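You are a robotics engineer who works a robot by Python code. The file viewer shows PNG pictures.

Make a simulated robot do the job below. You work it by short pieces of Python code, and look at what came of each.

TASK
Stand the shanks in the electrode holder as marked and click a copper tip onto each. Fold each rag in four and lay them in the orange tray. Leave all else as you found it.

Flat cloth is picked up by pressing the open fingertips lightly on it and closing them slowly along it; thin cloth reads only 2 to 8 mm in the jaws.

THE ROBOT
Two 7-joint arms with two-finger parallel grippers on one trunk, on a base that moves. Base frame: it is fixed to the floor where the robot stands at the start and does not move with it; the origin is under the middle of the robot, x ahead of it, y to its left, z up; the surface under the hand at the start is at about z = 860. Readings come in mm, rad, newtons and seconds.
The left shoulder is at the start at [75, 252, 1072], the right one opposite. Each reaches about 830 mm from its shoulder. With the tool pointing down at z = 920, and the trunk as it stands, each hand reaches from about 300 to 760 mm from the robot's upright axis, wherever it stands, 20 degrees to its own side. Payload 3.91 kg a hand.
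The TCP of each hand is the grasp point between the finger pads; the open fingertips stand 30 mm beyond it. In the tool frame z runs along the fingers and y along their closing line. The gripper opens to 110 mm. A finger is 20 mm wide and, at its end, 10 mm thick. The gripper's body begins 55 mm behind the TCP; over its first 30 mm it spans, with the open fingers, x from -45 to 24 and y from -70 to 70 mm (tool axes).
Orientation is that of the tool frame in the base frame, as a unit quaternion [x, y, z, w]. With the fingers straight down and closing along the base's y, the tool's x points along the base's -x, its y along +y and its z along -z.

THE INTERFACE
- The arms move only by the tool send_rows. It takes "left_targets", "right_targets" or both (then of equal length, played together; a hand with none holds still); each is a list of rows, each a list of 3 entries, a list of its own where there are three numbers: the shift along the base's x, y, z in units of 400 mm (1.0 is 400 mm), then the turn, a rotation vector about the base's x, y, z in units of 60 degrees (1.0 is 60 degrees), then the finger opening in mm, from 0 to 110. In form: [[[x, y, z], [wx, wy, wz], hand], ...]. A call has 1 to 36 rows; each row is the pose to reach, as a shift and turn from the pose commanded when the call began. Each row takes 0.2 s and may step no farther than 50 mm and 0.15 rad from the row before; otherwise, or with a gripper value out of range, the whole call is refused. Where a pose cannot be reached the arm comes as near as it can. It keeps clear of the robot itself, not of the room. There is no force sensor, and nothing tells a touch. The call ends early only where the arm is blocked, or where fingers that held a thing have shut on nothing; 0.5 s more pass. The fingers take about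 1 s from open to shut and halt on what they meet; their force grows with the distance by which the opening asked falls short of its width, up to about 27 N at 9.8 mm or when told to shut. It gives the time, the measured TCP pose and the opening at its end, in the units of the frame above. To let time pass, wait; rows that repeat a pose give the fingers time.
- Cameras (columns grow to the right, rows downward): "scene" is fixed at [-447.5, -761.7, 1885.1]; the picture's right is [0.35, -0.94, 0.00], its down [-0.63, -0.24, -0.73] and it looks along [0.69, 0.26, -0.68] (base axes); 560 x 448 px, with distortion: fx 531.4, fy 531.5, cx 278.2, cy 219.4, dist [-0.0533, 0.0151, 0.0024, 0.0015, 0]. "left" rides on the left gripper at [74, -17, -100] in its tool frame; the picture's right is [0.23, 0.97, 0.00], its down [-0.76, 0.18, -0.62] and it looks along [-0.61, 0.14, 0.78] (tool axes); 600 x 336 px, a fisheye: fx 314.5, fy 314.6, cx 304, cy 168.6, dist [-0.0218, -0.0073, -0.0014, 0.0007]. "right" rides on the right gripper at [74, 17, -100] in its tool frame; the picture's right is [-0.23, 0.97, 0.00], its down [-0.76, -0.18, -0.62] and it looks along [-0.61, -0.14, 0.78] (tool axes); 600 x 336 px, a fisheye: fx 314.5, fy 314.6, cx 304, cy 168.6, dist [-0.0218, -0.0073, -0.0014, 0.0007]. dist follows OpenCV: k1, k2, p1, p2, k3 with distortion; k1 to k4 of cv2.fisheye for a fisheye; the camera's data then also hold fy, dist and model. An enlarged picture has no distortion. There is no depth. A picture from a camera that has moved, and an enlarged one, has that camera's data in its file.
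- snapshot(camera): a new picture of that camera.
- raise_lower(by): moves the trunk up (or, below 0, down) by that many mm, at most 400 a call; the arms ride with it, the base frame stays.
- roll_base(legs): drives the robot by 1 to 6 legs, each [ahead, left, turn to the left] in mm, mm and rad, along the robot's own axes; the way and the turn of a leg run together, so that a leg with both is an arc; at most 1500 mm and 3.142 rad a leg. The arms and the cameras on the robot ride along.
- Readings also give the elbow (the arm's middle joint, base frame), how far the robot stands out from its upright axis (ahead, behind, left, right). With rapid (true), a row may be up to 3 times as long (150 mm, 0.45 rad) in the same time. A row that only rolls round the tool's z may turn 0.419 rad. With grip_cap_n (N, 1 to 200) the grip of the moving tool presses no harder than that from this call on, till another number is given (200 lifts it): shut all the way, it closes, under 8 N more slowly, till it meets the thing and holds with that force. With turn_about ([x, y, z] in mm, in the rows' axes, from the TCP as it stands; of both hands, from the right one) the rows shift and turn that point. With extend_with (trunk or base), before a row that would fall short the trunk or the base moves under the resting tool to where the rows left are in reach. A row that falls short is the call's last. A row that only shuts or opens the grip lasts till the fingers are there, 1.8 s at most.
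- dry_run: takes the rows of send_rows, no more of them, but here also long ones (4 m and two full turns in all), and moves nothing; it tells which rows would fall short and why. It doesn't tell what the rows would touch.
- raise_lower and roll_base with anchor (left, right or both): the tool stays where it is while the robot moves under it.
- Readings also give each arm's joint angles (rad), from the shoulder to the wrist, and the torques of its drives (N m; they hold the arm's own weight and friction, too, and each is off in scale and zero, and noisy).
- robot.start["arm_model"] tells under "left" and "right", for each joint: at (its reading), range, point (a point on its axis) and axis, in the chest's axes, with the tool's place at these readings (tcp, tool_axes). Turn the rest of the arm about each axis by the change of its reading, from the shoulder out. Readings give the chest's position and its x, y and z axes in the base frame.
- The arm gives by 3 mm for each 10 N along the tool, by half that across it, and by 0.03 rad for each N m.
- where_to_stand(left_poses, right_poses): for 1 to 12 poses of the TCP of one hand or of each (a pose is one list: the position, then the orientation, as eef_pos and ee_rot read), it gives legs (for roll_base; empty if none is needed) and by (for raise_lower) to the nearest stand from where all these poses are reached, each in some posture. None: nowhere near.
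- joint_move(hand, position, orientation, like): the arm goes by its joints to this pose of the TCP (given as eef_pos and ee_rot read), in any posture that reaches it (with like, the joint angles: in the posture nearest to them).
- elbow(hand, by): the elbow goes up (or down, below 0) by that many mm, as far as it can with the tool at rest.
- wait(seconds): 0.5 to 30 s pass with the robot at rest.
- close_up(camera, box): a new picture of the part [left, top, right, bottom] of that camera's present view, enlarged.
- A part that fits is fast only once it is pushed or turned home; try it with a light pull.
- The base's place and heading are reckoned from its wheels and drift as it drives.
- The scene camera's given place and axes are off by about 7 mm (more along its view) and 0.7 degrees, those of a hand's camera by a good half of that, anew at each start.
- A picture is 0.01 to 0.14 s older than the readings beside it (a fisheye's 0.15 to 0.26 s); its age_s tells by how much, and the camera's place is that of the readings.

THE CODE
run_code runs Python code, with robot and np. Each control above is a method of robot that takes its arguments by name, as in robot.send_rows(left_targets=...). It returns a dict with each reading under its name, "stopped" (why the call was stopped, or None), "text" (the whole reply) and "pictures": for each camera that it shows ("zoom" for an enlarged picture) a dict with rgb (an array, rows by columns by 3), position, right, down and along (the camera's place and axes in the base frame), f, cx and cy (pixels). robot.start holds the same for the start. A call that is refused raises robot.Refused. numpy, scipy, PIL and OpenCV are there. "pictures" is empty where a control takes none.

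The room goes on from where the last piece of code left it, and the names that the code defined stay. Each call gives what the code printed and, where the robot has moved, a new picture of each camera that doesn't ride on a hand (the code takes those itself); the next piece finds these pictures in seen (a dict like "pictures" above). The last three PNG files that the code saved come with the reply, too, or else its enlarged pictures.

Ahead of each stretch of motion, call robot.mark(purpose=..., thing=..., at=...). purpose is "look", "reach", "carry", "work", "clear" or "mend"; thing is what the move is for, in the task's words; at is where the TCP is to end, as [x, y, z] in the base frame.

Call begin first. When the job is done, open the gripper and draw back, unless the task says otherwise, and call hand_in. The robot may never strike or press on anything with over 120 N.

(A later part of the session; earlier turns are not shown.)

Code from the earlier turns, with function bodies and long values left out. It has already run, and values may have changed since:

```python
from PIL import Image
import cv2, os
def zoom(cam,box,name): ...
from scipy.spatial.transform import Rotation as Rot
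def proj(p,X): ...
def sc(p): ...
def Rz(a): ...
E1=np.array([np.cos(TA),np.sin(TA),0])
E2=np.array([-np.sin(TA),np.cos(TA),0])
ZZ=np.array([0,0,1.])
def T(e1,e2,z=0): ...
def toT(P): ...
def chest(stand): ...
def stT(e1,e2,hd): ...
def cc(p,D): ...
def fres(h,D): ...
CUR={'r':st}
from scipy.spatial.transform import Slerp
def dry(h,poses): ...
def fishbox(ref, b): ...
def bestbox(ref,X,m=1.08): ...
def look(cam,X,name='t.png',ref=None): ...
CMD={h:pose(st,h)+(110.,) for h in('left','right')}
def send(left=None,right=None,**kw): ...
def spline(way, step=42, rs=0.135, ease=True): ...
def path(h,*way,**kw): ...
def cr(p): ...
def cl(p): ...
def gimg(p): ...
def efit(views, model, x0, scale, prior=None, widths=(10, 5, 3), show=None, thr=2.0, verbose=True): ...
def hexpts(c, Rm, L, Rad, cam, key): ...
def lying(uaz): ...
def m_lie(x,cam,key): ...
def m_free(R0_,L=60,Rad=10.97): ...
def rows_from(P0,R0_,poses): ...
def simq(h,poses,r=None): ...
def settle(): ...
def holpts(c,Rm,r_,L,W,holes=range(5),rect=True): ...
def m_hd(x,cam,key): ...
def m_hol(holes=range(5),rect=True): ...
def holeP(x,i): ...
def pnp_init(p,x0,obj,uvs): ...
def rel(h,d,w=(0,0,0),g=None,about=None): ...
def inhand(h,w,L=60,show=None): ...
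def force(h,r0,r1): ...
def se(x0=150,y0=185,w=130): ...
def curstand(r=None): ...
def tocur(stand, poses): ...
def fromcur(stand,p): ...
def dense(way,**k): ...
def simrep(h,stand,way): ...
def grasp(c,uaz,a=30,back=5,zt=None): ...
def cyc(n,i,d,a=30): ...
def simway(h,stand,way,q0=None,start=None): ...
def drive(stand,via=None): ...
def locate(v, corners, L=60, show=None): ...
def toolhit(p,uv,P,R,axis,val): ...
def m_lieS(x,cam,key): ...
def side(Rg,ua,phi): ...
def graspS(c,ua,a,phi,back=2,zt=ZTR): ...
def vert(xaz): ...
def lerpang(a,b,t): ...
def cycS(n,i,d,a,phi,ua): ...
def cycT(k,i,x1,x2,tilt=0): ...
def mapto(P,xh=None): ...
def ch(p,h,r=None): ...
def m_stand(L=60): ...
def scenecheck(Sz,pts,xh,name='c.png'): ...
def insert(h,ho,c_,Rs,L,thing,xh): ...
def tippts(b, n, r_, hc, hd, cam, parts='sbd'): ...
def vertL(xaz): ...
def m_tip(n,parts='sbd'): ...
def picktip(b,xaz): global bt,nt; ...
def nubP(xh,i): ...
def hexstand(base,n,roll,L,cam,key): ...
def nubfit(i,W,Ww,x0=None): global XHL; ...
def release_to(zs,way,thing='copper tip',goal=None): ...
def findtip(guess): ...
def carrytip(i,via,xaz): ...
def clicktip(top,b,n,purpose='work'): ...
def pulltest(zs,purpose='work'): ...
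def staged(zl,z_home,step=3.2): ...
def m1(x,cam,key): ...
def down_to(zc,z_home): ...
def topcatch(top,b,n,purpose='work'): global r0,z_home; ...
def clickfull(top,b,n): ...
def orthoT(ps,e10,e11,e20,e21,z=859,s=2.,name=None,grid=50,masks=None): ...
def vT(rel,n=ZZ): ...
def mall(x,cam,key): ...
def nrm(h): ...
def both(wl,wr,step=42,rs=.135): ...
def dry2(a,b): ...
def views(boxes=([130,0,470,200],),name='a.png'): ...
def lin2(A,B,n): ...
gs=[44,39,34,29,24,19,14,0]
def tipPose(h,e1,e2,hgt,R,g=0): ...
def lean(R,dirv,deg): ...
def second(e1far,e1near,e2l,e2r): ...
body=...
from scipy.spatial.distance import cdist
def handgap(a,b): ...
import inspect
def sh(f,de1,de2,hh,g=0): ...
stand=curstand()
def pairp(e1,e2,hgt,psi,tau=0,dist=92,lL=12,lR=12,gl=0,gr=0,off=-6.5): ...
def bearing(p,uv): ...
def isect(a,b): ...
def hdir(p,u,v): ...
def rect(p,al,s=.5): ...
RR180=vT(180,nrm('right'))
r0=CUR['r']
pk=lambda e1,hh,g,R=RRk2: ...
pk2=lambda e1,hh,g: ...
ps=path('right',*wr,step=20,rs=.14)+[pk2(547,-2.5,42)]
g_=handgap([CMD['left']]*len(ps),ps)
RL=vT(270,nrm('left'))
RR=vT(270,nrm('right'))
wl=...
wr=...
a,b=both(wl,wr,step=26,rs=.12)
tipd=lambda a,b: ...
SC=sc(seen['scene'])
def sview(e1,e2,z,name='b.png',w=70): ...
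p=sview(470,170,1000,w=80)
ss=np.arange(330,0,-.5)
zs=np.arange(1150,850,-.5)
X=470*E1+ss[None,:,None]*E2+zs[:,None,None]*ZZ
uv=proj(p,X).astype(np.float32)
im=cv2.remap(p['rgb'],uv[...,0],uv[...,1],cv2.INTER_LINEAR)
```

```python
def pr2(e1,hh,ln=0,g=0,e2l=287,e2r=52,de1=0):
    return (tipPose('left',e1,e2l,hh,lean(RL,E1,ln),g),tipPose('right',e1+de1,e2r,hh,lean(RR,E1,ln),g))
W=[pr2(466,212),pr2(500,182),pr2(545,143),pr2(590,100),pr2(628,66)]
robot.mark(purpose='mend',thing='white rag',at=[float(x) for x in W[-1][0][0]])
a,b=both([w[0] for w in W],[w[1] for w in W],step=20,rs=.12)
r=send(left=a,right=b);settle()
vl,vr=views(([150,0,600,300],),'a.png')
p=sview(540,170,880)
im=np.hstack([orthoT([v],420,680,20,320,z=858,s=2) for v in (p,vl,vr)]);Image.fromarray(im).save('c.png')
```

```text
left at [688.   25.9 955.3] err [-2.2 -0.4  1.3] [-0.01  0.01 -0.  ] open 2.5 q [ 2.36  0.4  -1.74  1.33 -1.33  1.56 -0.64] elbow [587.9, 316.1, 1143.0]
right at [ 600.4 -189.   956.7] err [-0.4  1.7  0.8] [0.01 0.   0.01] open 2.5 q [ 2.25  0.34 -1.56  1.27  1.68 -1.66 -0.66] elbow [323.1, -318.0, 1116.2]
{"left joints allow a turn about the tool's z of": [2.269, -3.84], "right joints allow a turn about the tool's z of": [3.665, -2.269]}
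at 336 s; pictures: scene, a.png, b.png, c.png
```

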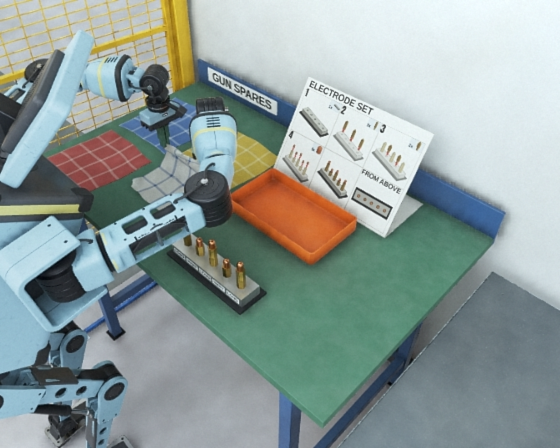

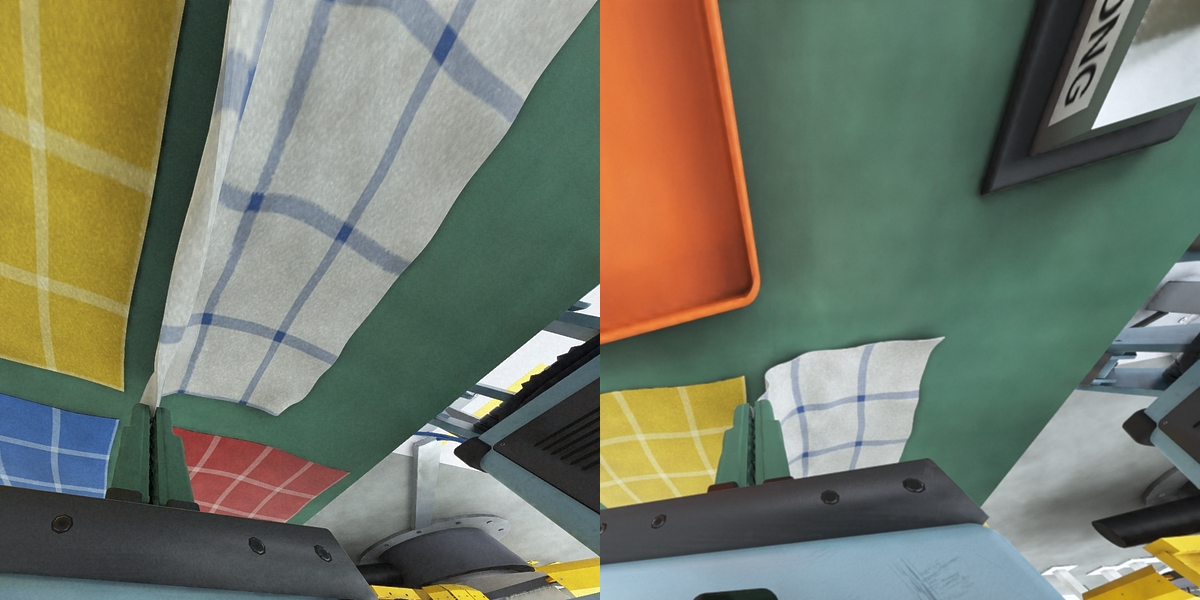

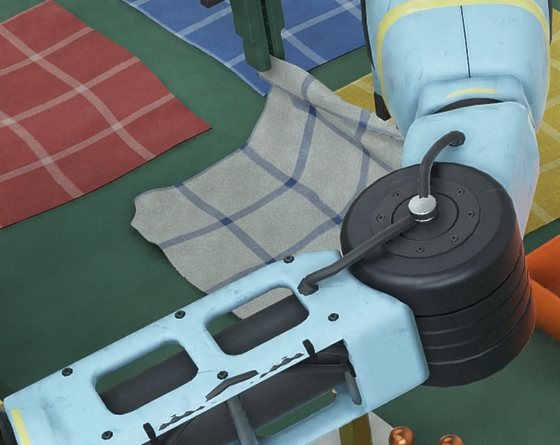

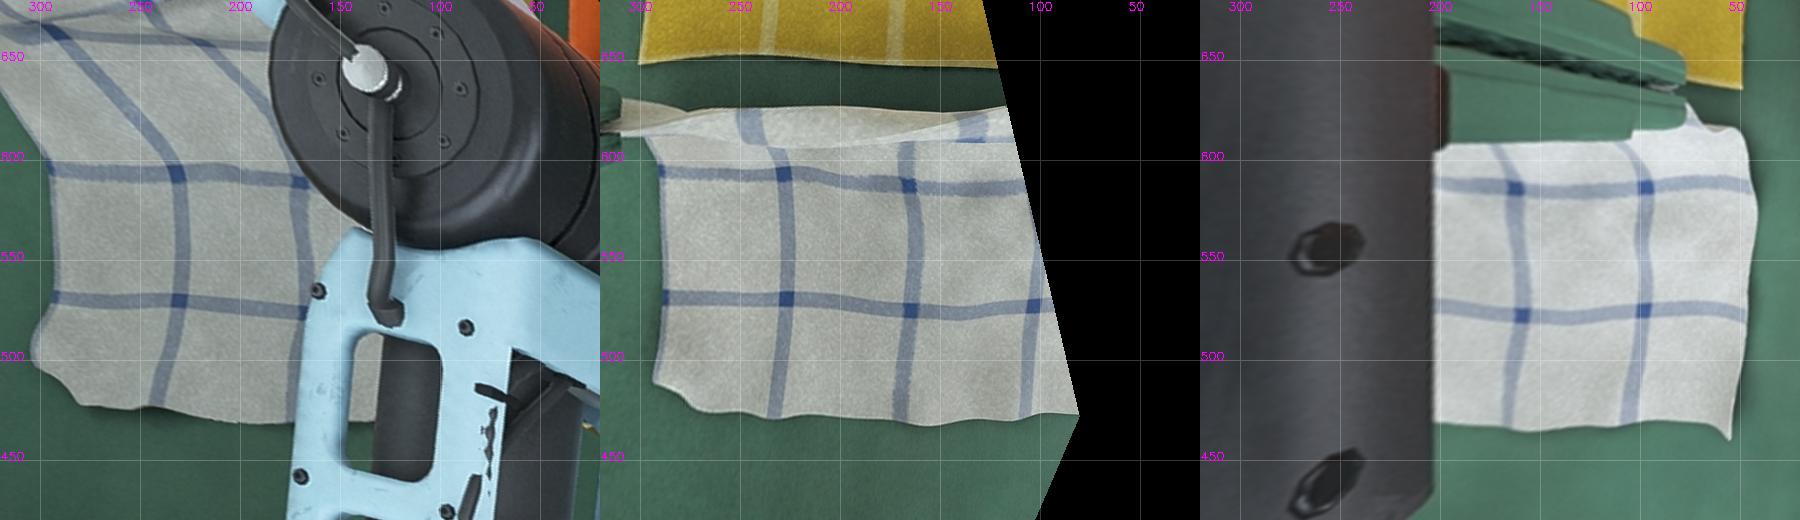

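```python
p=sview(480,250,860,w=36)
u=proj(ch(robot.snapshot(camera='right')['pictures']['right'],'right'),T(470,80,860));print(u)
vr=ch(zoom('right',[int(u[0]-60),int(u[1]-55),int(u[0]+50),int(u[1]+55)],'a.png'),'right')
u=proj(ch(robot.snapshot(camera='left')['pictures']['left'],'left'),T(480,250,860));print(u)
vl=ch(zoom('left',[int(u[0]-60),max(0,int(u[1]-55)),int(u[0]+50),int(u[1]+55)],'c.png'),'left')
```

```text
[512.09  74.61]
[503.7   83.22]
at 336 s; pictures: b.png, a.png, c.png
```

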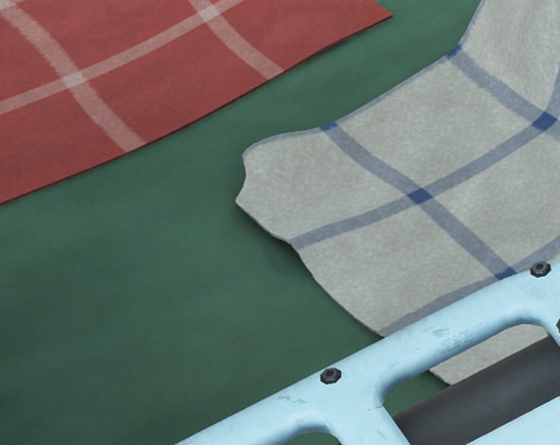

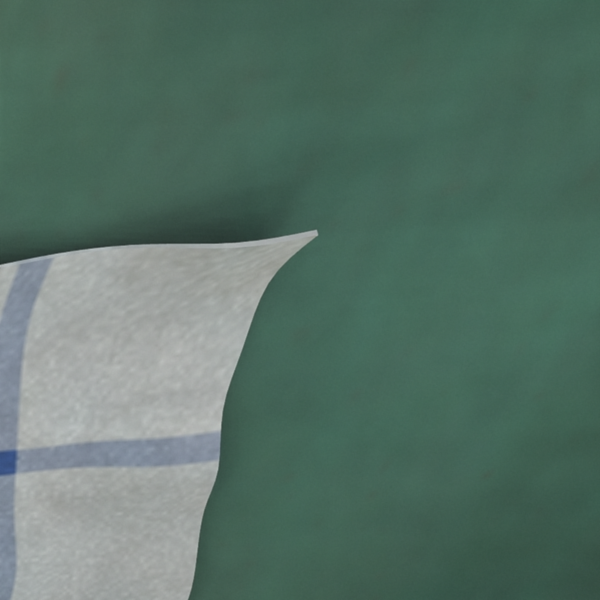

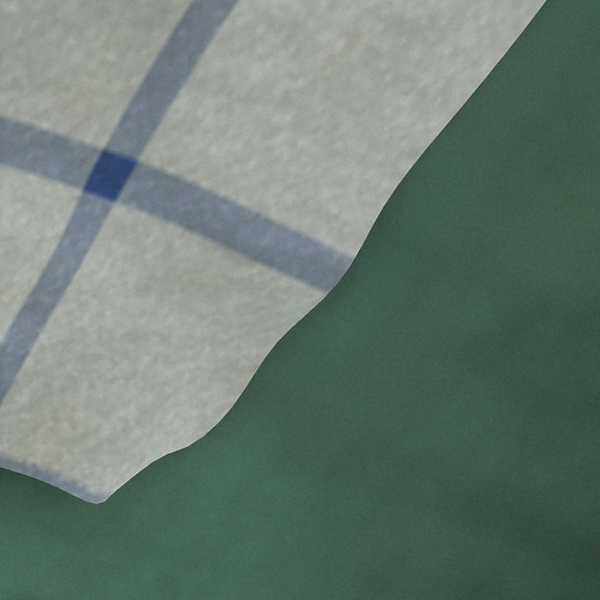

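```python
W=[pr2(606,67,-6,de1=1),pr2(576,56,-14,de1=2),pr2(550,35,-23,de1=4),pr2(532,15,-30,de1=5)]
robot.mark(purpose='work',thing='white rag',at=[float(x) for x in W[-1][0][0]])
a,b=both([w[0] for w in W],[w[1] for w in W],step=20,rs=.1)
W2=[pr2(531,16,-30,24,de1=5),pr2(515,24,-28,28,de1=5),pr2(495,42,-22,32,de1=5),pr2(480,70,-12,36,de1=5)]
for i,h in enumerate(('left','right')): print(simway(h,stand,[w[i] for w in W+W2]))
```

```text
[[   2.4     0.47   -1.75    1.55   -1.41    1.48   -0.49    0.08  413.36  541.53 1151.41 1151.41  207.54    0.52]
 [   2.43    0.55   -1.79    1.82   -1.56    1.39   -0.29    0.02  401.04  566.59 1155.8  1153.76  198.88    0.54]
 [   2.43    0.6    -1.85    2.06   -1.79    1.34   -0.05    0.03  394.63  580.13 1153.36 1153.36  173.41    0.45]
 [   2.41    0.6    -1.91    2.21   -2.      1.34    0.14    0.02  395.82  581.97 1145.21 1145.21  169.76    0.3 ]
 [   2.41    0.6    -1.91    2.21   -2.      1.34    0.14    0.01  395.57  582.14 1145.83 1145.83  168.47    0.3 ]
 [   2.44    0.61   -1.88    2.24   -1.94    1.36    0.15    0.    392.79  584.09 1151.98 1151.98  154.79    0.27]
 [   2.48    0.62   -1.83    2.24   -1.75    1.38    0.08    0.02  387.36  587.04 1163.99 1163.99  135.53    0.28]
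 [   2.51    0.62   -1.76    2.14   -1.48    1.43   -0.05    0.01  382.81  587.57 1175.84 1170.58  124.5     0.37]]
[[   2.27    0.43   -1.57    1.51    1.61   -1.6    -0.52    0.08  409.12 -199.61 1118.72 1118.72  201.68    0.41]
 [   2.27    0.52   -1.59    1.78    1.49   -1.52   -0.33    0.02  397.03 -227.72 1117.31 1117.31  197.87    0.49]
 [   2.26    0.58   -1.65    2.01    1.28   -1.46   -0.14    0.02  388.74 -245.35 1109.73 1109.73  173.5     0.5 ]
 [   2.23    0.6    -1.7     2.16    1.08   -1.46    0.02    0.01  386.29 -251.66 1098.83 1098.83  169.98    0.35]
 [   2.23    0.6    -1.7     2.17    1.08   -1.46    0.02    0.01  386.15 -251.81 1099.4  1099.4   168.69    0.35]
 [   2.25    0.61   -1.68    2.2     1.15   -1.49    0.03    0.    384.63 -253.33 1105.08 1105.08  154.91    0.31]
 [   2.29    0.61   -1.63    2.19    1.32   -1.52   -0.      0.01  382.59 -253.94 1117.19 1117.19  135.71    0.32]
 [   2.33    0.6    -1.56    2.09    1.58   -1.58   -0.1     0.01  382.13 -250.36 1131.4  1124.83  125.08    0.42]]
at 336 s; pictures: none, as the robot has not moved
```

```python
print(body.min(0),body.max(0),len(body))
EL=np.array([T(420,e,z) for e in (-60,-161,-262) for z in range(900,980,6)]+[T(420,e,z) for e in(-110,-211) for z in range(900,950,6)])
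def elgap(ps): return [round(cdist(p[0]+body@p[1].T,EL).min()-9) for p in ps]
print(elgap([w[1] for w in W+W2]))
cam=body[body[:,0]>55];print(cam.min(0),cam.max(0))
u=ch(robot.snapshot(camera='right')['pictures']['right'],'right')
```

```text
[ -46.  -57. -235.] [100.  57.   0.] 98
[143, 96, 46, 13, 13, 6, 20, 59]
[  60.  -38. -130.] [100.  38. -95.]
at 336 s; pictures: none, as the robot has not moved
```

```python
def pr3(e1,hh,ln,g=0,de1=0,sl=0):
    l,r_=pr2(e1,hh,ln,g,de1=de1);return l,tipPose('right',e1+de1,52,hh,lean(lean(RR,E1,ln),E2,sl),g)
W=[pr3(606,67,-5,0,1,2),pr3(576,56,-11,0,2,6),pr3(551,35,-17,0,4,10),pr3(534,14,-21,0,5,12)]
W2=[pr3(533,15,-21,24,5,12),pr3(520,24,-19,28,5,12),pr3(503,44,-13,32,5,11),pr3(492,75,-5,36,5,8)]
print(elgap([w[1] for w in W+W2]))
if min(elgap([w[1] for w in W+W2]))>30:
    robot.mark(purpose='work',thing='white rag',at=[float(x) for x in W[-1][0][0]])
    a,b=both([w[0] for w in W],[w[1] for w in W],step=20,rs=.1)
    r=send(left=a,right=b)
    robot.mark(purpose='clear',thing='white rag',at=[float(x) for x in W2[-1][0][0]])
    r=send(left=[w[0] for w in W2[:1]*2+W2[1:]],right=[w[1] for w in W2[:1]*2+W2[1:]]);settle()
    vl,vr=views(([100,0,450,260],),'a.png')
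    p=sview(540,170,880)
    im=np.hstack([orthoT([v],420,680,20,320,z=860,s=2) for v in (p,vl,vr)]);Image.fromarray(im).save('c.png')
```

```text
[146, 110, 73, 47, 47, 47, 62, 91]
left at [592.   65.9 901. ] err [-1.3 -0.3  0.9] [-0.    0.   -0.01] open 2.5 q [ 2.4   0.61 -1.86  2.1  -1.8   1.33 -0.03] elbow [587.0, 387.0, 1143.0]
right at [ 511.1 -146.2  902.8] err [0.4 1.2 1.5] [ 0.01 -0.    0.  ] open 2.5 q [ 2.29  0.44 -1.75  1.98  1.3  -1.59 -0.09] elbow [299.0, -345.0, 1120.9]
{"left joints allow a turn about the tool's z of": [2.967, -3.142], "right joints allow a turn about the tool's z of": [3.142, -2.967]}
left at [560.8  80.  963.1] err [-1.2  1.   0.2] [0. 0. 0.] open 36.0 q [ 2.48  0.61 -1.74  2.   -1.36  1.48 -0.18] elbow [579.0, 391.1, 1171.0]
right at [ 478.4 -135.1  964.8] err [-0.4  1.   0.3] [ 0.01 -0.    0.01] open 36.4 q [ 2.34  0.48 -1.58  1.91  1.68 -1.71 -0.18] elbow [288.0, -351.0, 1140.2]
{"left joints allow a turn about the tool's z of": [2.793, -3.316], "right joints allow a turn about the tool's z of": [3.142, -2.793]}
at 340 s; pictures: scene, a.png, b.png, c.png
```

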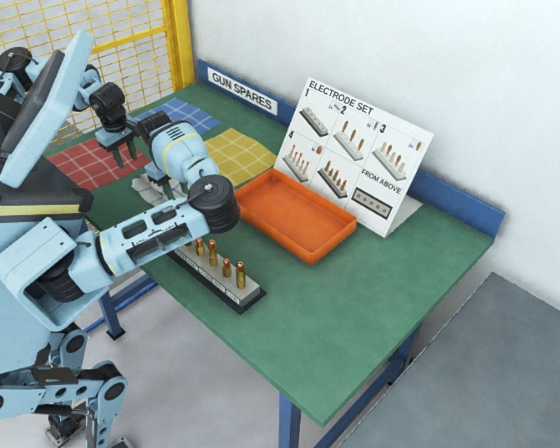

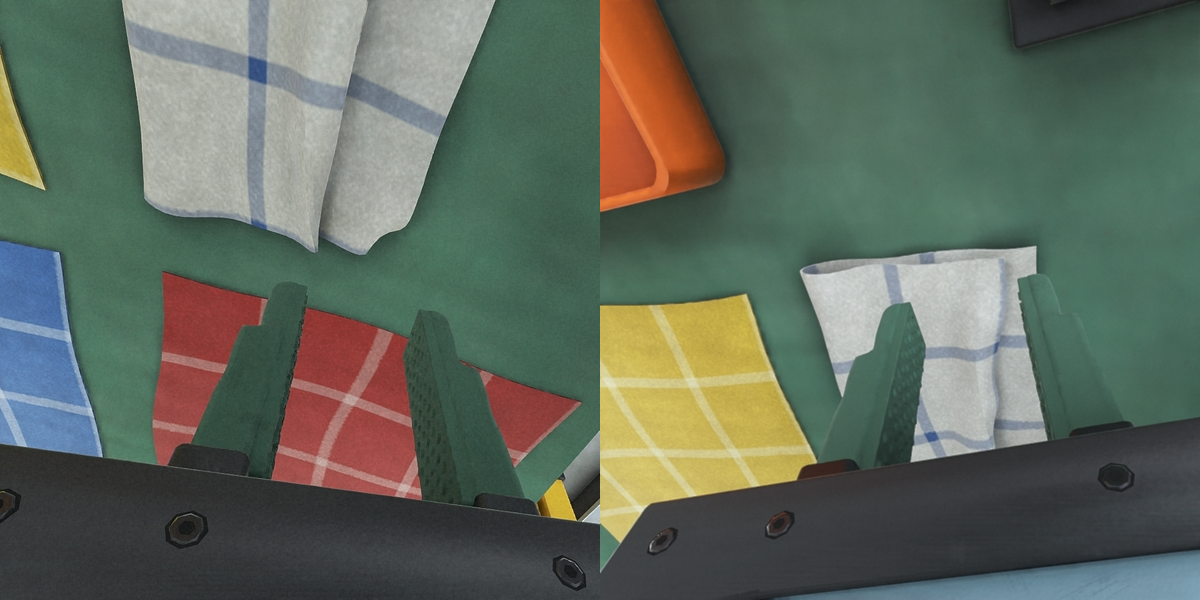

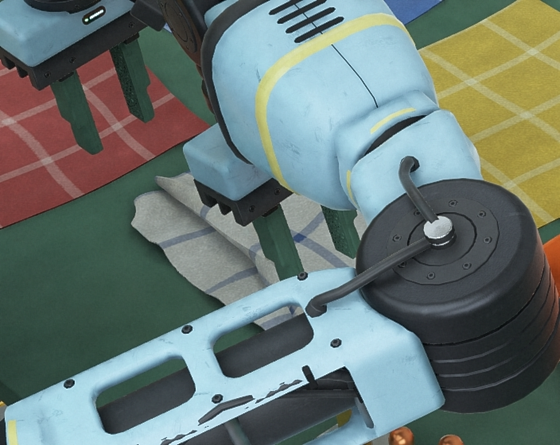

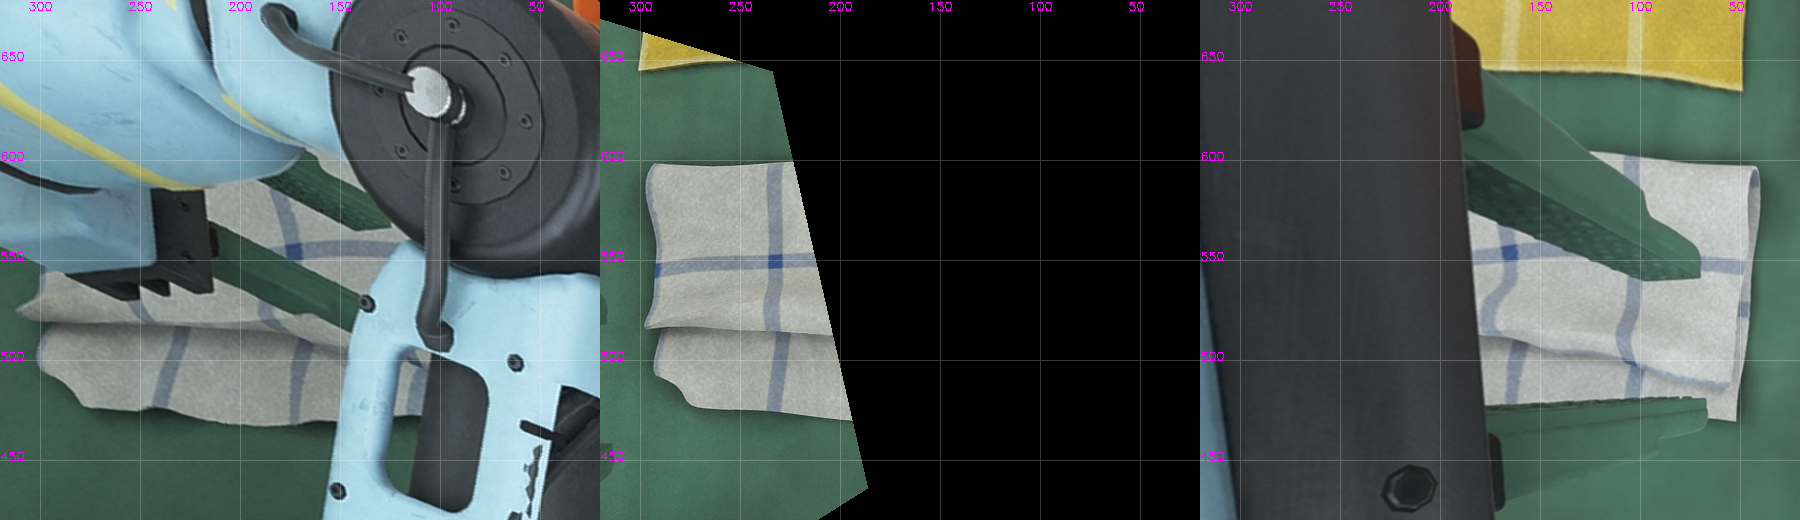

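```python
def second2(e1far,e1near,e2l,e2r,lL=12,lR=20,psi=0):
    c_,s_=np.cos(np.radians(psi)),np.sin(np.radians(psi));u=c_*E1+s_*E2
    A=lean(vT(360+psi,nrm('left')),u,lL);B=lean(vT(180+psi,nrm('right')),-u,lR)
    return (lambda hh,g: tipPose('left',e1far,e2l,hh+10*np.sin(np.radians(lL)),A,g)),(lambda hh,g: tipPose('right',e1near,e2r,hh+10*np.sin(np.radians(lR)),B,g))
fL,fR=second2(578,481,168.5,162)
wl=[tipPose('left',535,265,80,lean(vT(305,nrm('left')),E1,3),40),tipPose('left',572,210,65,lean(vT(345,nrm('left')),E1,9),44),fL(36,44)]
wr=[tipPose('right',488,75,85,lean(vT(235,nrm('right')),-E1,9),40),tipPose('right',481,125,65,lean(vT(195,nrm('right')),-E1,16),44),fR(30,44)]
a,b=both(wl,wr,step=30,rs=.135);print(len(a),handgap(a,b),elgap(b),dry2(a,b))
for h,w in(('left',wl+[fL(0,44)]),('right',wr+[fR(0,44),fR(165,0)])): print(simway(h,stand,w))
```

```text
14 [64, 55, 53, 59, 70, 83, 73, 67, 58, 47, 48, 52, 53, 58] [89, 87, 88, 88, 88, 84, 82, 86, 95, 109, 119, 129, 147, 156] every row is in reach
[[   2.47    0.46   -1.78    1.67   -1.21    1.52    0.23    0.33  408.57  537.88 1172.14 1171.47  154.6     0.48]
 [   2.43    0.22   -1.85    1.3    -1.08    1.55    0.77    0.    430.39  459.05 1164.22 1164.22  170.67    0.46]
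 [   2.37    0.06   -1.88    1.11   -1.03    1.55    0.98    0.01  437.13  408.57 1144.56 1144.56  148.85    0.45]
 [   2.32    0.06   -1.91    1.11   -1.07    1.5     0.98    0.01  440.62  408.1  1126.44 1126.44  149.      0.46]]
[[   2.36    0.52   -1.55    2.      1.66   -1.6     0.5     0.    392.75 -226.28 1142.69 1139.81  117.16    0.41]
 [   2.35    0.38   -1.6     2.04    1.51   -1.54    1.38    0.    410.17 -182.91 1144.24 1142.92   94.11    0.46]
 [   2.31    0.26   -1.65    2.02    1.38   -1.52    1.75    0.    423.24 -144.41 1129.48 1129.48   97.31    0.49]
 [   2.26    0.25   -1.7     2.02    1.31   -1.49    1.77    0.01  426.08 -142.67 1112.99 1112.99  131.99    0.49]
 [   2.51    0.26   -1.45    1.89    1.65   -1.67    1.62    0.01  402.92 -143.99 1198.79 1128.29   23.09    0.33]]
at 340 s; pictures: scene
```

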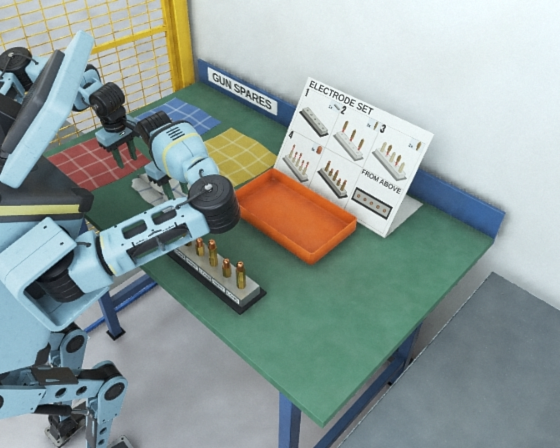

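```python
robot.mark(purpose='reach',thing='white rag',at=[float(x) for x in fR(0,44)[0]])
r=send(left=a,right=b);settle()
vl,vr=views(([70,0,530,280],),'a.png')
im=np.hstack([orthoT([v],440,630,20,320,z=z,s=2.6,grid=20) for v,z in ((vl,862),(vr,860))]);Image.fromarray(im).save('c.png')
```

```text
left at [603.9 -66.5 926. ] err [-0.7  0.1  0.6] [0. 0. 0.] open 42.1 q [ 2.36  0.07 -1.87  1.11 -1.04  1.56  0.99] elbow [559.1, 212.1, 1142.9]
right at [496.9 -28.6 921.8] err [-0.3  0.6  0.2] [-0.  0. -0.] open 42.5 q [ 2.31  0.25 -1.66  2.01  1.38 -1.51  1.76] elbow [337.1, -293.9, 1133.0]
{"left joints allow a turn about the tool's z of": [4.014, -2.269], "right joints allow a turn about the tool's z of": [1.222, -4.712]}
at 343 s; pictures: scene, a.png, c.png
```

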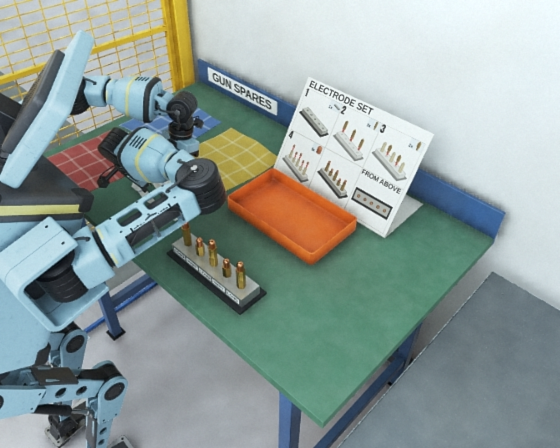

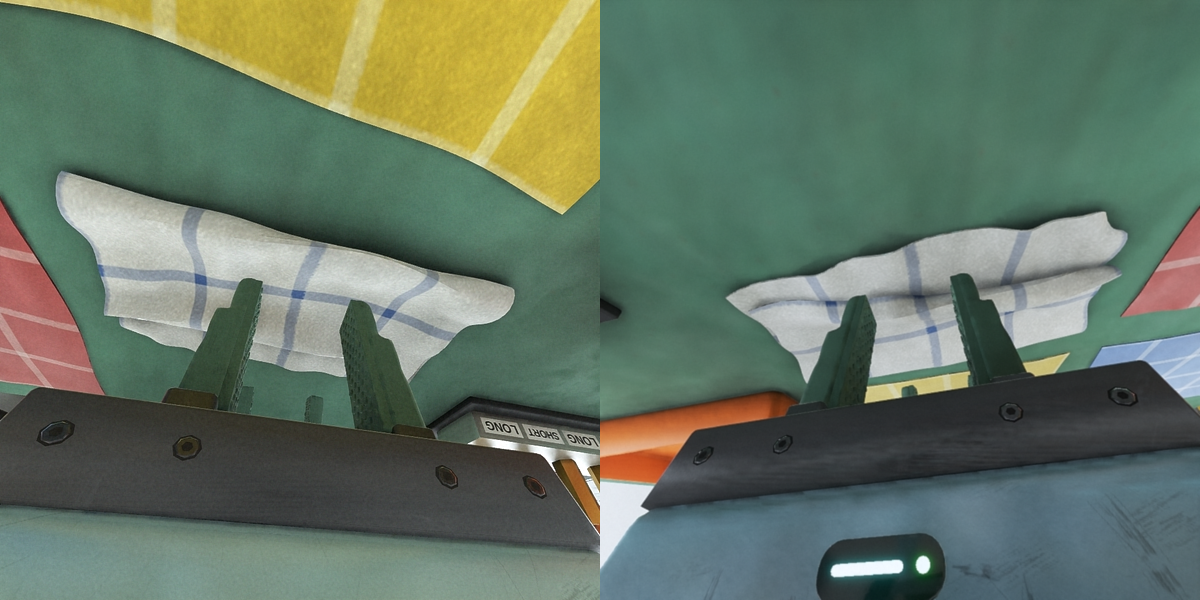

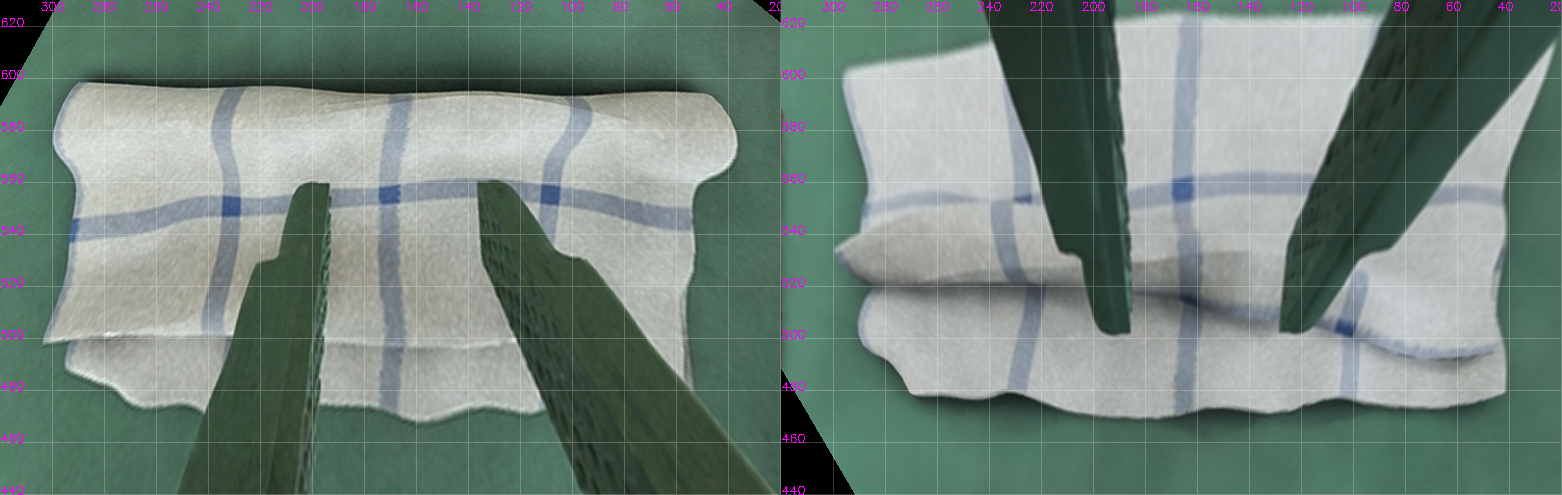

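```python
fL,fR=second2(578,485.5,171,164.5)
robot.mark(purpose='reach',thing='white rag',at=[float(x) for x in fR(0,44)[0]])
r0=CUR['r']
a=[fL(12,44),fL(0,44)]+[fL(0,g) for g in gs];b=[fR(9,44),fR(-2.6,44)]+[fR(-2.6,g) for g in gs]
r=send(left=a,right=b);print(force('left',r0,r)[0],force('right',r0,r)[0])
if r['left_opening']>1 and r['right_opening']>1:
    robot.mark(purpose='work',thing='white rag',at=[float(x) for x in fR(70,0)[0]])
    a,b=both([fL(70,0)],[fR(70,0)],step=18);r=send(left=a,right=b)
settle()
vl,vr=views(([130,0,470,230],),'a.png')
```

```text
left at [604.9 -63.3 890.2] err [-0.7  1.   0.8] [-0.   -0.01  0.  ] open 2.2 q [ 2.31  0.08 -1.9   1.14 -1.09  1.5   1.  ] elbow [564.0, 214.2, 1126.2]
right at [502.1 -27.9 891.5] err [-0.2  0.7  2.5] [ 0. -0.  0.] open 2.2 q [ 2.26  0.24 -1.7   2.    1.31 -1.48  1.76] elbow [342.0, -293.0, 1113.1]
{"left joints allow a turn about the tool's z of": [4.014, -2.269], "right joints allow a turn about the tool's z of": [1.396, -4.712]}
[-0.48 -1.03 -0.19] [-2.77  0.43 -4.4 ]
left at [605.3 -63.6 959.7] err [-0.3  0.7  0.3] [-0.   -0.01  0.  ] open 2.2 q [ 2.42  0.08 -1.86  1.1  -1.01  1.6   0.99] elbow [556.0, 215.8, 1162.1]
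right at [501.7 -28.  961.4] err [-0.6  0.6 -0.2] [ 0.  0. -0.] open 2.2 q [ 2.37  0.25 -1.6   1.97  1.47 -1.56  1.7 ] elbow [332.8, -292.0, 1152.0]
{"left joints allow a turn about the tool's z of": [4.014, -2.269], "right joints allow a turn about the tool's z of": [1.222, -4.712]}
at 365 s; pictures: scene, a.png
```

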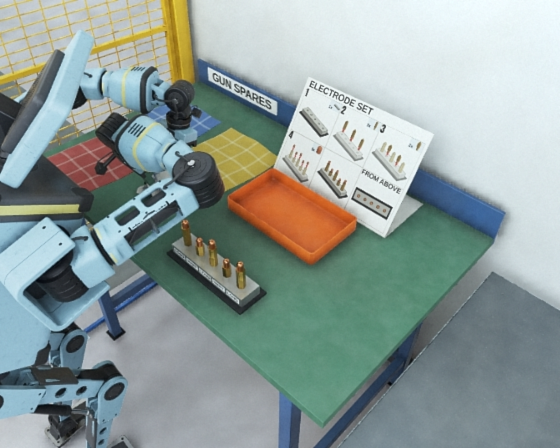

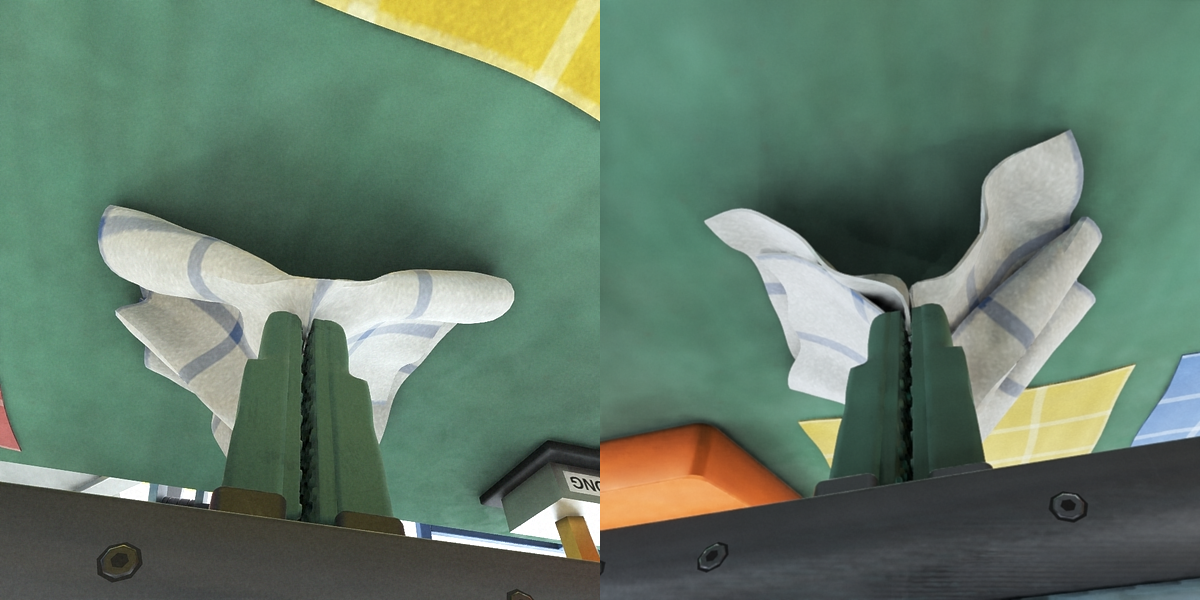

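```python
def trayp(e1,e2c,hgt,ln,g=0,dist=91,lL=12,lR=14):
    l,r_=pairp(e1,e2c+42,hgt,90,0,dist,lL,lR,g,g)
    o=[]
    for P,R,g_ in (l,r_):
        tip=P+30*R[:,2];R2=lean(R,E1,ln);o.append((tip-30*R2[:,2],R2,g_))
    return o
def laylist(e2c,h0=0): return [trayp(755,e2c,175,0),trayp(756,e2c,118+h0,0),trayp(722,e2c,90+h0,-5),trayp(686,e2c,54+h0,-13),trayp(658,e2c,20+h0,-20)]
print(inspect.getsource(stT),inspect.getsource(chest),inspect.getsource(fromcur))
q0={'left':[2.7,.25,-1.95,1.5,-.85,1.1,2.6],'right':[2.4,.5,-1.5,1.6,1.9,-1.6,-.4]}
for sd in [(100,-120,0),(100,-100,-12),(110,-170,0),(80,-60,-20)]:
    S=stT(*sd);W=laylist(-245);print(sd)
    for i,h in enumerate(('left','right')): print(simway(h,S,[w[i] for w in W],q0=q0[h],start=W[0][i])[[0,1,4]])
```

```text
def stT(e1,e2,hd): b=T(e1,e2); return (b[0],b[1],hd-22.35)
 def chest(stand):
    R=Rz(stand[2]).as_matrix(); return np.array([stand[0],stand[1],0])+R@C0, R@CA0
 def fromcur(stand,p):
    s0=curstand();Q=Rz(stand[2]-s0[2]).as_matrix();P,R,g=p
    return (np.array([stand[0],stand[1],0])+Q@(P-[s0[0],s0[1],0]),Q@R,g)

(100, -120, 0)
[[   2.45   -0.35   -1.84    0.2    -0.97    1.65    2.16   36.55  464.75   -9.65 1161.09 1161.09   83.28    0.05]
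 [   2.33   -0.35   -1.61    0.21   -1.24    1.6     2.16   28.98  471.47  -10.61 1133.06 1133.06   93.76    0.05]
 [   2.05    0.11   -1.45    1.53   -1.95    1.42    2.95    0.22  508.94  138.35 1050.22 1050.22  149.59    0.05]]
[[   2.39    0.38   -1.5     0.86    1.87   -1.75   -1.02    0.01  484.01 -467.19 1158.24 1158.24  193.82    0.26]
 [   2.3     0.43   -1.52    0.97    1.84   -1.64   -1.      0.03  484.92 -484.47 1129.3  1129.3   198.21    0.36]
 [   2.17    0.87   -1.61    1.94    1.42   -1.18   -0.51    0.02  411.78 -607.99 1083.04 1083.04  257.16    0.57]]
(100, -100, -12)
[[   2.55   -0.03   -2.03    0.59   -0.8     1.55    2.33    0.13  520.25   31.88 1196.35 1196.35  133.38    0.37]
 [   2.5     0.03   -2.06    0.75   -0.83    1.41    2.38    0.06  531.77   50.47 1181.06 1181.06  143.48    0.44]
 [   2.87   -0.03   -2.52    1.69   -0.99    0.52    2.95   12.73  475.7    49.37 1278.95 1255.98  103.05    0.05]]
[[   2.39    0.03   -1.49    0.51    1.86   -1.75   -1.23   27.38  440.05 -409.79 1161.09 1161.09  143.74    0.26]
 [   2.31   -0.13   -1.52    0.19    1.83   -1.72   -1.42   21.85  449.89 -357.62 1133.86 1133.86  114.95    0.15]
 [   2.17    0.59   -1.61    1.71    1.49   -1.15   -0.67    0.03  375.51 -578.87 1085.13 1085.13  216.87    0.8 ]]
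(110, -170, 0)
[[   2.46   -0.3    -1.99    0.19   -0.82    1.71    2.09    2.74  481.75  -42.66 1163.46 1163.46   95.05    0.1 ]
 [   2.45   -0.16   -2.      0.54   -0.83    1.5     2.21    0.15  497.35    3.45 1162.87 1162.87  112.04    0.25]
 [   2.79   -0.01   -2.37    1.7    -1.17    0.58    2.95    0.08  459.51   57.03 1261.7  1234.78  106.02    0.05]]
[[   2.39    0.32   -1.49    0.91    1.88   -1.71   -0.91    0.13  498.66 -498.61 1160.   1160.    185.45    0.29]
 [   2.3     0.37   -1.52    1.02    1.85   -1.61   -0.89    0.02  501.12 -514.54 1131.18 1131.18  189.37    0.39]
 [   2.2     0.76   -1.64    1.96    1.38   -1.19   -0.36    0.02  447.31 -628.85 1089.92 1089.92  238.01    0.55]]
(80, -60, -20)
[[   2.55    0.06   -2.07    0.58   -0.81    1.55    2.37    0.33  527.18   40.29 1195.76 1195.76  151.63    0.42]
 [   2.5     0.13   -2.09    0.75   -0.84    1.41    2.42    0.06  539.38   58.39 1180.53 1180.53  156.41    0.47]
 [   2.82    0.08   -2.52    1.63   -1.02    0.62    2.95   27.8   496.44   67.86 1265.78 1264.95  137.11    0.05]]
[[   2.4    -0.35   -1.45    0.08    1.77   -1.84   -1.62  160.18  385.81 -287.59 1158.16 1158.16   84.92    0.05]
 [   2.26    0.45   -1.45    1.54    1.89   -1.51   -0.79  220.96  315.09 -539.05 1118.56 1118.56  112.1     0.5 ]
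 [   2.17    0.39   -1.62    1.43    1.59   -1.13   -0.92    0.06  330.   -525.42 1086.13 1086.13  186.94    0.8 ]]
at 365 s; pictures: none, as the robot has not moved
```

```python
def trayp(e1,e2c,hgt,ln,g=0,dist=91,lL=10,lR=14,yl=-14):
    l,r_=pairp(e1,e2c+42,hgt,90,0,dist,lL,lR,g,g)
    o=[]
    for (P,R,g_),y in ((l,yl),(r_,0)):
        tip=P+30*R[:,2];R2=lean(R@Rot.from_rotvec([0,0,-np.radians(y)]).as_matrix(),E1,ln);o.append((tip-30*R2[:,2],R2,g_))
    return o
def laylist(e2c,h0=0): return [trayp(755,e2c,175,-11),trayp(756,e2c,118+h0,-12),trayp(722,e2c,90+h0,-14),trayp(686,e2c,54+h0,-17),trayp(658,e2c,20+h0,-20)]
W=laylist(-243);print(handgap([w[0] for w in W],[w[1] for w in W]))
for sd in [(100,-120,0),(120,-120,0),(100,-90,-6),(100,-150,3)]:
    S=stT(*sd);print(sd)
    for i,h in enumerate(('left','right')): print(simway(h,S,[w[i] for w in W],q0=q0[h],start=W[0][i])[[0,1,4]])
```

```text
[41, 41, 41, 41, 41]
(100, -120, 0)
[[   2.51   -0.32   -1.95    0.36   -0.95    1.5     1.97    0.27  464.32    0.69 1176.93 1176.93   79.26    0.08]
 [   2.48   -0.21   -1.99    0.66   -0.99    1.31    2.1     0.15  479.46   36.59 1172.9  1172.9    98.06    0.19]
 [   2.65   -0.07   -2.19    1.51   -1.27    0.8     2.74    0.03  470.68   85.83 1221.74 1216.63  110.48    0.26]]
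[[   2.38    0.52   -1.47    1.17    1.77   -1.57   -0.91    0.05  468.34 -511.45 1152.44 1152.44  214.23    0.44]
 [   2.29    0.57   -1.5     1.28    1.72   -1.46   -0.88    0.01  466.86 -526.93 1124.67 1124.67  218.21    0.55]
 [   2.16    0.87   -1.6     1.94    1.41   -1.19   -0.51    0.01  413.02 -606.83 1081.22 1081.22  258.37    0.57]]
(120, -120, 0)
[[   2.58   -0.2    -1.95    0.68   -0.95    1.41    2.12    0.03  488.47   39.82 1203.71 1203.71   93.5     0.21]
 [   2.53   -0.14   -1.99    0.85   -1.      1.25    2.2     0.05  499.15   57.96 1190.31 1190.31  105.21    0.26]
 [   2.68   -0.07   -2.2     1.59   -1.3     0.77    2.82    0.03  485.     85.84 1232.46 1227.45  100.64    0.18]]
[[   2.39    0.58   -1.47    1.29    1.78   -1.56   -0.84    0.02  480.11 -527.9  1151.75 1151.75  222.05    0.44]
 [   2.3     0.62   -1.5     1.39    1.72   -1.45   -0.81    0.01  478.35 -541.99 1124.57 1124.57  225.7     0.56]
 [   2.17    0.9    -1.6     2.02    1.4    -1.2    -0.46    0.01  425.06 -614.6  1081.57 1081.57  257.37    0.49]]
(100, -90, -6)
[[   2.56   -0.17   -1.98    0.6    -0.95    1.43    2.12    0.07  489.78   40.   1197.79 1197.79  104.85    0.24]
 [   2.52   -0.1    -2.03    0.8    -1.      1.27    2.21    0.07  501.7    60.38 1185.99 1185.99  114.84    0.3 ]
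 [   2.67   -0.03   -2.23    1.55   -1.29    0.79    2.84    0.02  490.14   90.27 1228.31 1223.7   117.99    0.17]]
[[   2.37    0.37   -1.46    0.99    1.78   -1.58   -1.05    0.15  447.28 -474.31 1154.05 1154.05  193.18    0.43]
 [   2.28    0.43   -1.49    1.11    1.73   -1.47   -1.01    0.02  445.59 -492.59 1124.93 1124.93  197.79    0.54]
 [   2.15    0.77   -1.58    1.83    1.45   -1.18   -0.63    0.01  384.63 -585.08 1078.83 1078.83  245.06    0.68]]
(100, -150, 3)
[[   2.51   -0.32   -1.94    0.37   -0.95    1.5     1.93    0.24  457.41  -10.17 1177.44 1177.44   79.07    0.08]
 [   2.48   -0.21   -1.98    0.66   -0.99    1.31    2.06    0.16  470.87   26.1  1172.41 1172.41   98.09    0.19]
 [   2.64   -0.05   -2.18    1.53   -1.28    0.79    2.7     0.03  460.47   81.4  1220.8  1215.55  114.7     0.31]]
[[   2.39    0.56   -1.48    1.24    1.76   -1.56   -0.82    0.03  483.32 -532.75 1152.98 1152.98  219.38    0.45]
 [   2.3     0.61   -1.51    1.34    1.71   -1.45   -0.79    0.01  482.49 -547.35 1125.76 1125.76  223.13    0.56]
 [   2.18    0.88   -1.61    1.99    1.38   -1.2    -0.41    0.01  436.6  -621.3  1083.82 1083.82  259.59    0.53]]
at 365 s; pictures: none, as the robot has not moved
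```

```python
def tocur(S,p):
    s0=curstand();Q=Rz(s0[2]-S[2]).as_matrix();P,R,g=p
    return (np.array([s0[0],s0[1],0])+Q@(P-[S[0],S[1],0]),Q@R,g)
S_R=stT(118,-100,-4)
end=[tocur(S_R,p) for p in trayp(752,-243,178,-11)]
print([toT(p[0]+30*p[1][:,2]).round() for p in end])
W=[pairp(585,171,125,6,0,91,12,19),pairp(625,160,170,36,0,90,10,17),pairp(660,132,178,68,0,90,9,15),end]
a,b=both([w[0] for w in W],[w[1] for w in W],step=24,rs=.115);print(len(a),handgap(a,b),tipd(a,b),dry2(a,b))
for i,h in enumerate(('left','right')): print(simway(h,stand,[w[i] for w in W]))
```

```text
[array([ 668.,  102., 1036.]), array([ 673.,    5., 1038.])]
17 [53, 52, 49, 45, 42, 42, 42, 41, 40, 39, 40, 43, 45, 45, 43, 42, 41] [92, 91, 89, 85, 84, 84, 86, 86, 86, 87, 89, 92, 94, 94, 92, 91, 91] left hand would fall short: row 12, 13, 14 (row 12: the arm would meet the robot's body; short by 8.0 mm and 0.105 rad; another posture of the arm reaches the last pose; with extend_with the robot looks for a place from which the rows are in reach)
[[   2.48    0.05   -1.83    0.99   -0.96    1.7     1.04    0.02  425.82  402.61 1182.93 1172.03  147.23    0.31]
 [   2.53   -0.06   -1.86    0.69   -0.9     1.73    1.4     0.03  417.38  367.02 1193.83 1185.84  126.45    0.27]
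 [   2.47   -0.31   -1.93    0.19   -0.9     1.79    1.74    5.2   402.49  288.51 1165.85 1165.85   90.7     0.09]
 [   2.54   -0.11   -1.8     0.76   -1.14    1.45    2.23   19.38  412.31  351.87 1198.48 1163.84   77.96    0.3 ]]
[[   2.43    0.31   -1.51    1.93    1.57   -1.59    1.5     0.01  408.99 -159.64 1172.75 1162.73   58.71    0.42]
 [   2.4     0.48   -1.41    1.74    1.69   -1.57    0.65    0.01  393.19 -214.75 1161.21 1161.21   68.87    0.44]
 [   2.34    0.47   -1.37    1.33    1.78   -1.67   -0.29    0.03  398.53 -212.75 1144.99 1144.99  156.79    0.34]
 [   2.32    0.48   -1.35    1.18    1.7    -1.63   -0.92    0.01  398.74 -215.13 1139.62 1139.62  207.84    0.38]]
at 365 s; pictures: scene
```

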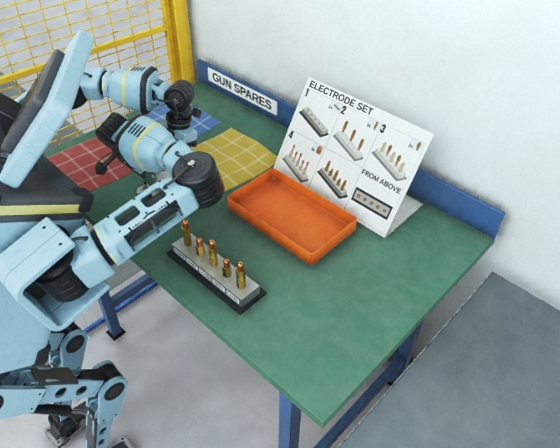

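```python
def tipof(p): return p[0]+30*p[1][:,2]
def carry(end,h1,n=18,lift=.3,bow=25):
    # both hands from CMD to end: rise first, turn the pair about its middle, reach out late
    A=[CMD['left'],CMD['right']];off=-6.5*E2
    t0=[tipof(A[0]),tipof(A[1])-off];t1=[tipof(end[0]),tipof(end[1])-off]
    c0,c1=(t0[0]+t0[1])/2,(t1[0]+t1[1])/2;d0,d1=t0[0]-t0[1],t1[0]-t1[1]
    a0,a1=np.arctan2(d0[1],d0[0]),np.arctan2(d1[1],d1[0]);da=(a1-a0+np.pi)%(2*np.pi)-np.pi
    out=[[],[]];sm=lambda x:np.clip(x,0,1)**2*(3-2*np.clip(x,0,1))
    for t in np.linspace(0,1,n+1)[1:]:
        tz=np.sin(np.clip(t/(lift*1.5),0,1)*np.pi/2);u=np.clip((t-.08)/.92,0,1);tr=.7*u+.3*sm(u);tx=sm((t-.3)/.7)
        c=c0+(c1-c0)*np.array([tx,tx,tz]);L=np.hypot(*d0[:2])*(1-tr)+np.hypot(*d1[:2])*tr;an=a0+da*tr
        d=np.array([L*np.cos(an),L*np.sin(an),d0[2]*(1-tr)+d1[2]*tr])
        for i in (0,1):
            Q0=Rot.from_rotvec([0,0,da*tr])*Rot.from_matrix(A[i][1]);Q1=Rot.from_rotvec([0,0,da*(tr-1)])*Rot.from_matrix(end[i][1])
            R=Slerp([0,1],Rot.concatenate([Q0,Q1]))(tr).as_matrix();tip=c+d/2*(1-2*i)+off*i
            out[i].append((tip-30*R[:,2],R,end[i][2]))
    return out
def maxstep(ps,h):
    f=[CMD[h]]+list(ps);return round(max(np.linalg.norm(q[0]-p[0]) for p,q in zip(f,f[1:]))),round(max(Rot.from_matrix(q[1]@p[1].T).magnitude() for p,q in zip(f,f[1:])),3)
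S_R=stT(125,-118,-4)
end=[tocur(S_R,p) for p in trayp(752,-243,178,-11)]
a,b=carry(end,178,n=16);print(maxstep(a,'left'),maxstep(b,'right'),handgap(a,b),tipd(a,b),dry2(a,b))
print([toT(tipof(p)).round().tolist() for p in a])
for h,w in(('left',a),('right',b)): print(simway(h,stand,w)[3::4])
```

```text
(23, 0.11) (28, 0.127) [54, 53, 53, 52, 51, 51, 50, 49, 48, 47, 46, 45, 44, 43, 42, 41] [93, 93, 92, 92, 92, 92, 92, 92, 92, 92, 92, 91, 91, 91, 91, 91] every row is in reach
[[578.0, 171.0, 953.0], [578.0, 174.0, 975.0], [577.0, 178.0, 994.0], [576.0, 183.0, 1011.0], [575.0, 187.0, 1024.0], [577.0, 189.0, 1032.0], [583.0, 187.0, 1035.0], [592.0, 182.0, 1036.0], [603.0, 175.0, 1036.0], [616.0, 166.0, 1036.0], [628.0, 156.0, 1036.0], [640.0, 145.0, 1036.0], [650.0, 136.0, 1036.0], [658.0, 127.0, 1036.0], [661.0, 122.0, 1036.0], [660.0, 120.0, 1036.0]]
[[   2.54    0.13   -1.81    1.1    -0.92    1.66    1.17    0.    419.25  431.96 1201.31 1201.31  160.86    0.34]
 [   2.61    0.2    -1.83    1.16   -0.89    1.53    1.55    0.    409.36  452.96 1219.96 1219.96  168.4     0.36]
 [   2.61    0.07   -1.9     0.99   -0.92    1.41    1.89    0.01  410.06  409.96 1221.04 1221.04  141.54    0.35]
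 [   2.64   -0.05   -1.98    0.91   -0.95    1.34    2.23    0.    403.8   373.55 1225.81 1225.81  116.95    0.33]]
[[   2.47    0.32   -1.46    1.93    1.63   -1.61    1.34    0.01  403.46 -164.58 1184.83 1184.83   39.44    0.39]
 [   2.43    0.45   -1.39    1.84    1.67   -1.61    0.66    0.    393.89 -205.74 1171.37 1171.37   76.67    0.4 ]
 [   2.35    0.52   -1.37    1.54    1.68   -1.6    -0.21    0.02  390.97 -228.   1146.4  1146.4   207.75    0.41]
 [   2.32    0.47   -1.35    1.22    1.7    -1.63   -0.86    0.01  400.58 -210.8  1139.91 1139.91  206.5     0.38]]
at 365 s; pictures: scene
```

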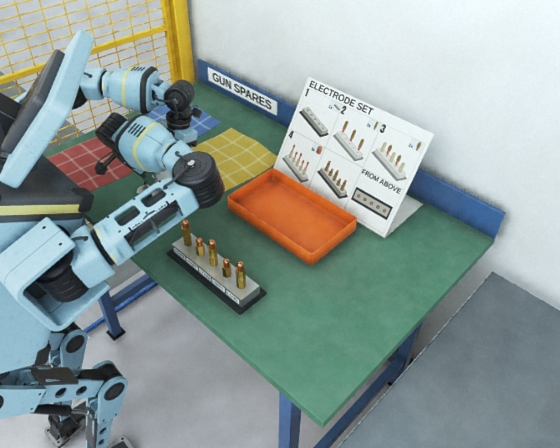

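```python
robot.mark(purpose='carry',thing='white rag',at=[float(x) for x in b[-1][0]])
r=send(left=a,right=b);settle()
vl,vr=views(([170,0,430,220],),'a.png')
p=sview(660,80,970,w=60)
```

```text
left at [ 652.9 -133.5 1064.9] err [-0.1  0.6 -0.2] [0. 0. 0.] open 2.2 q [ 2.64 -0.04 -1.97  0.92 -0.96  1.34  2.24] elbow [515.9, 193.1, 1226.0]
right at [ 615.6 -237.1 1066.4] err [-0.5  0.3 -0.1] [-0. -0. -0.] open 2.2 q [ 2.31  0.47 -1.33  1.23  1.68 -1.63 -0.85] elbow [290.9, -349.1, 1137.8]
{"left joints allow a turn about the tool's z of": [5.236, -1.047], "right joints allow a turn about the tool's z of": [3.84, -2.094]}
at 370 s; pictures: scene, a.png, b.png
```

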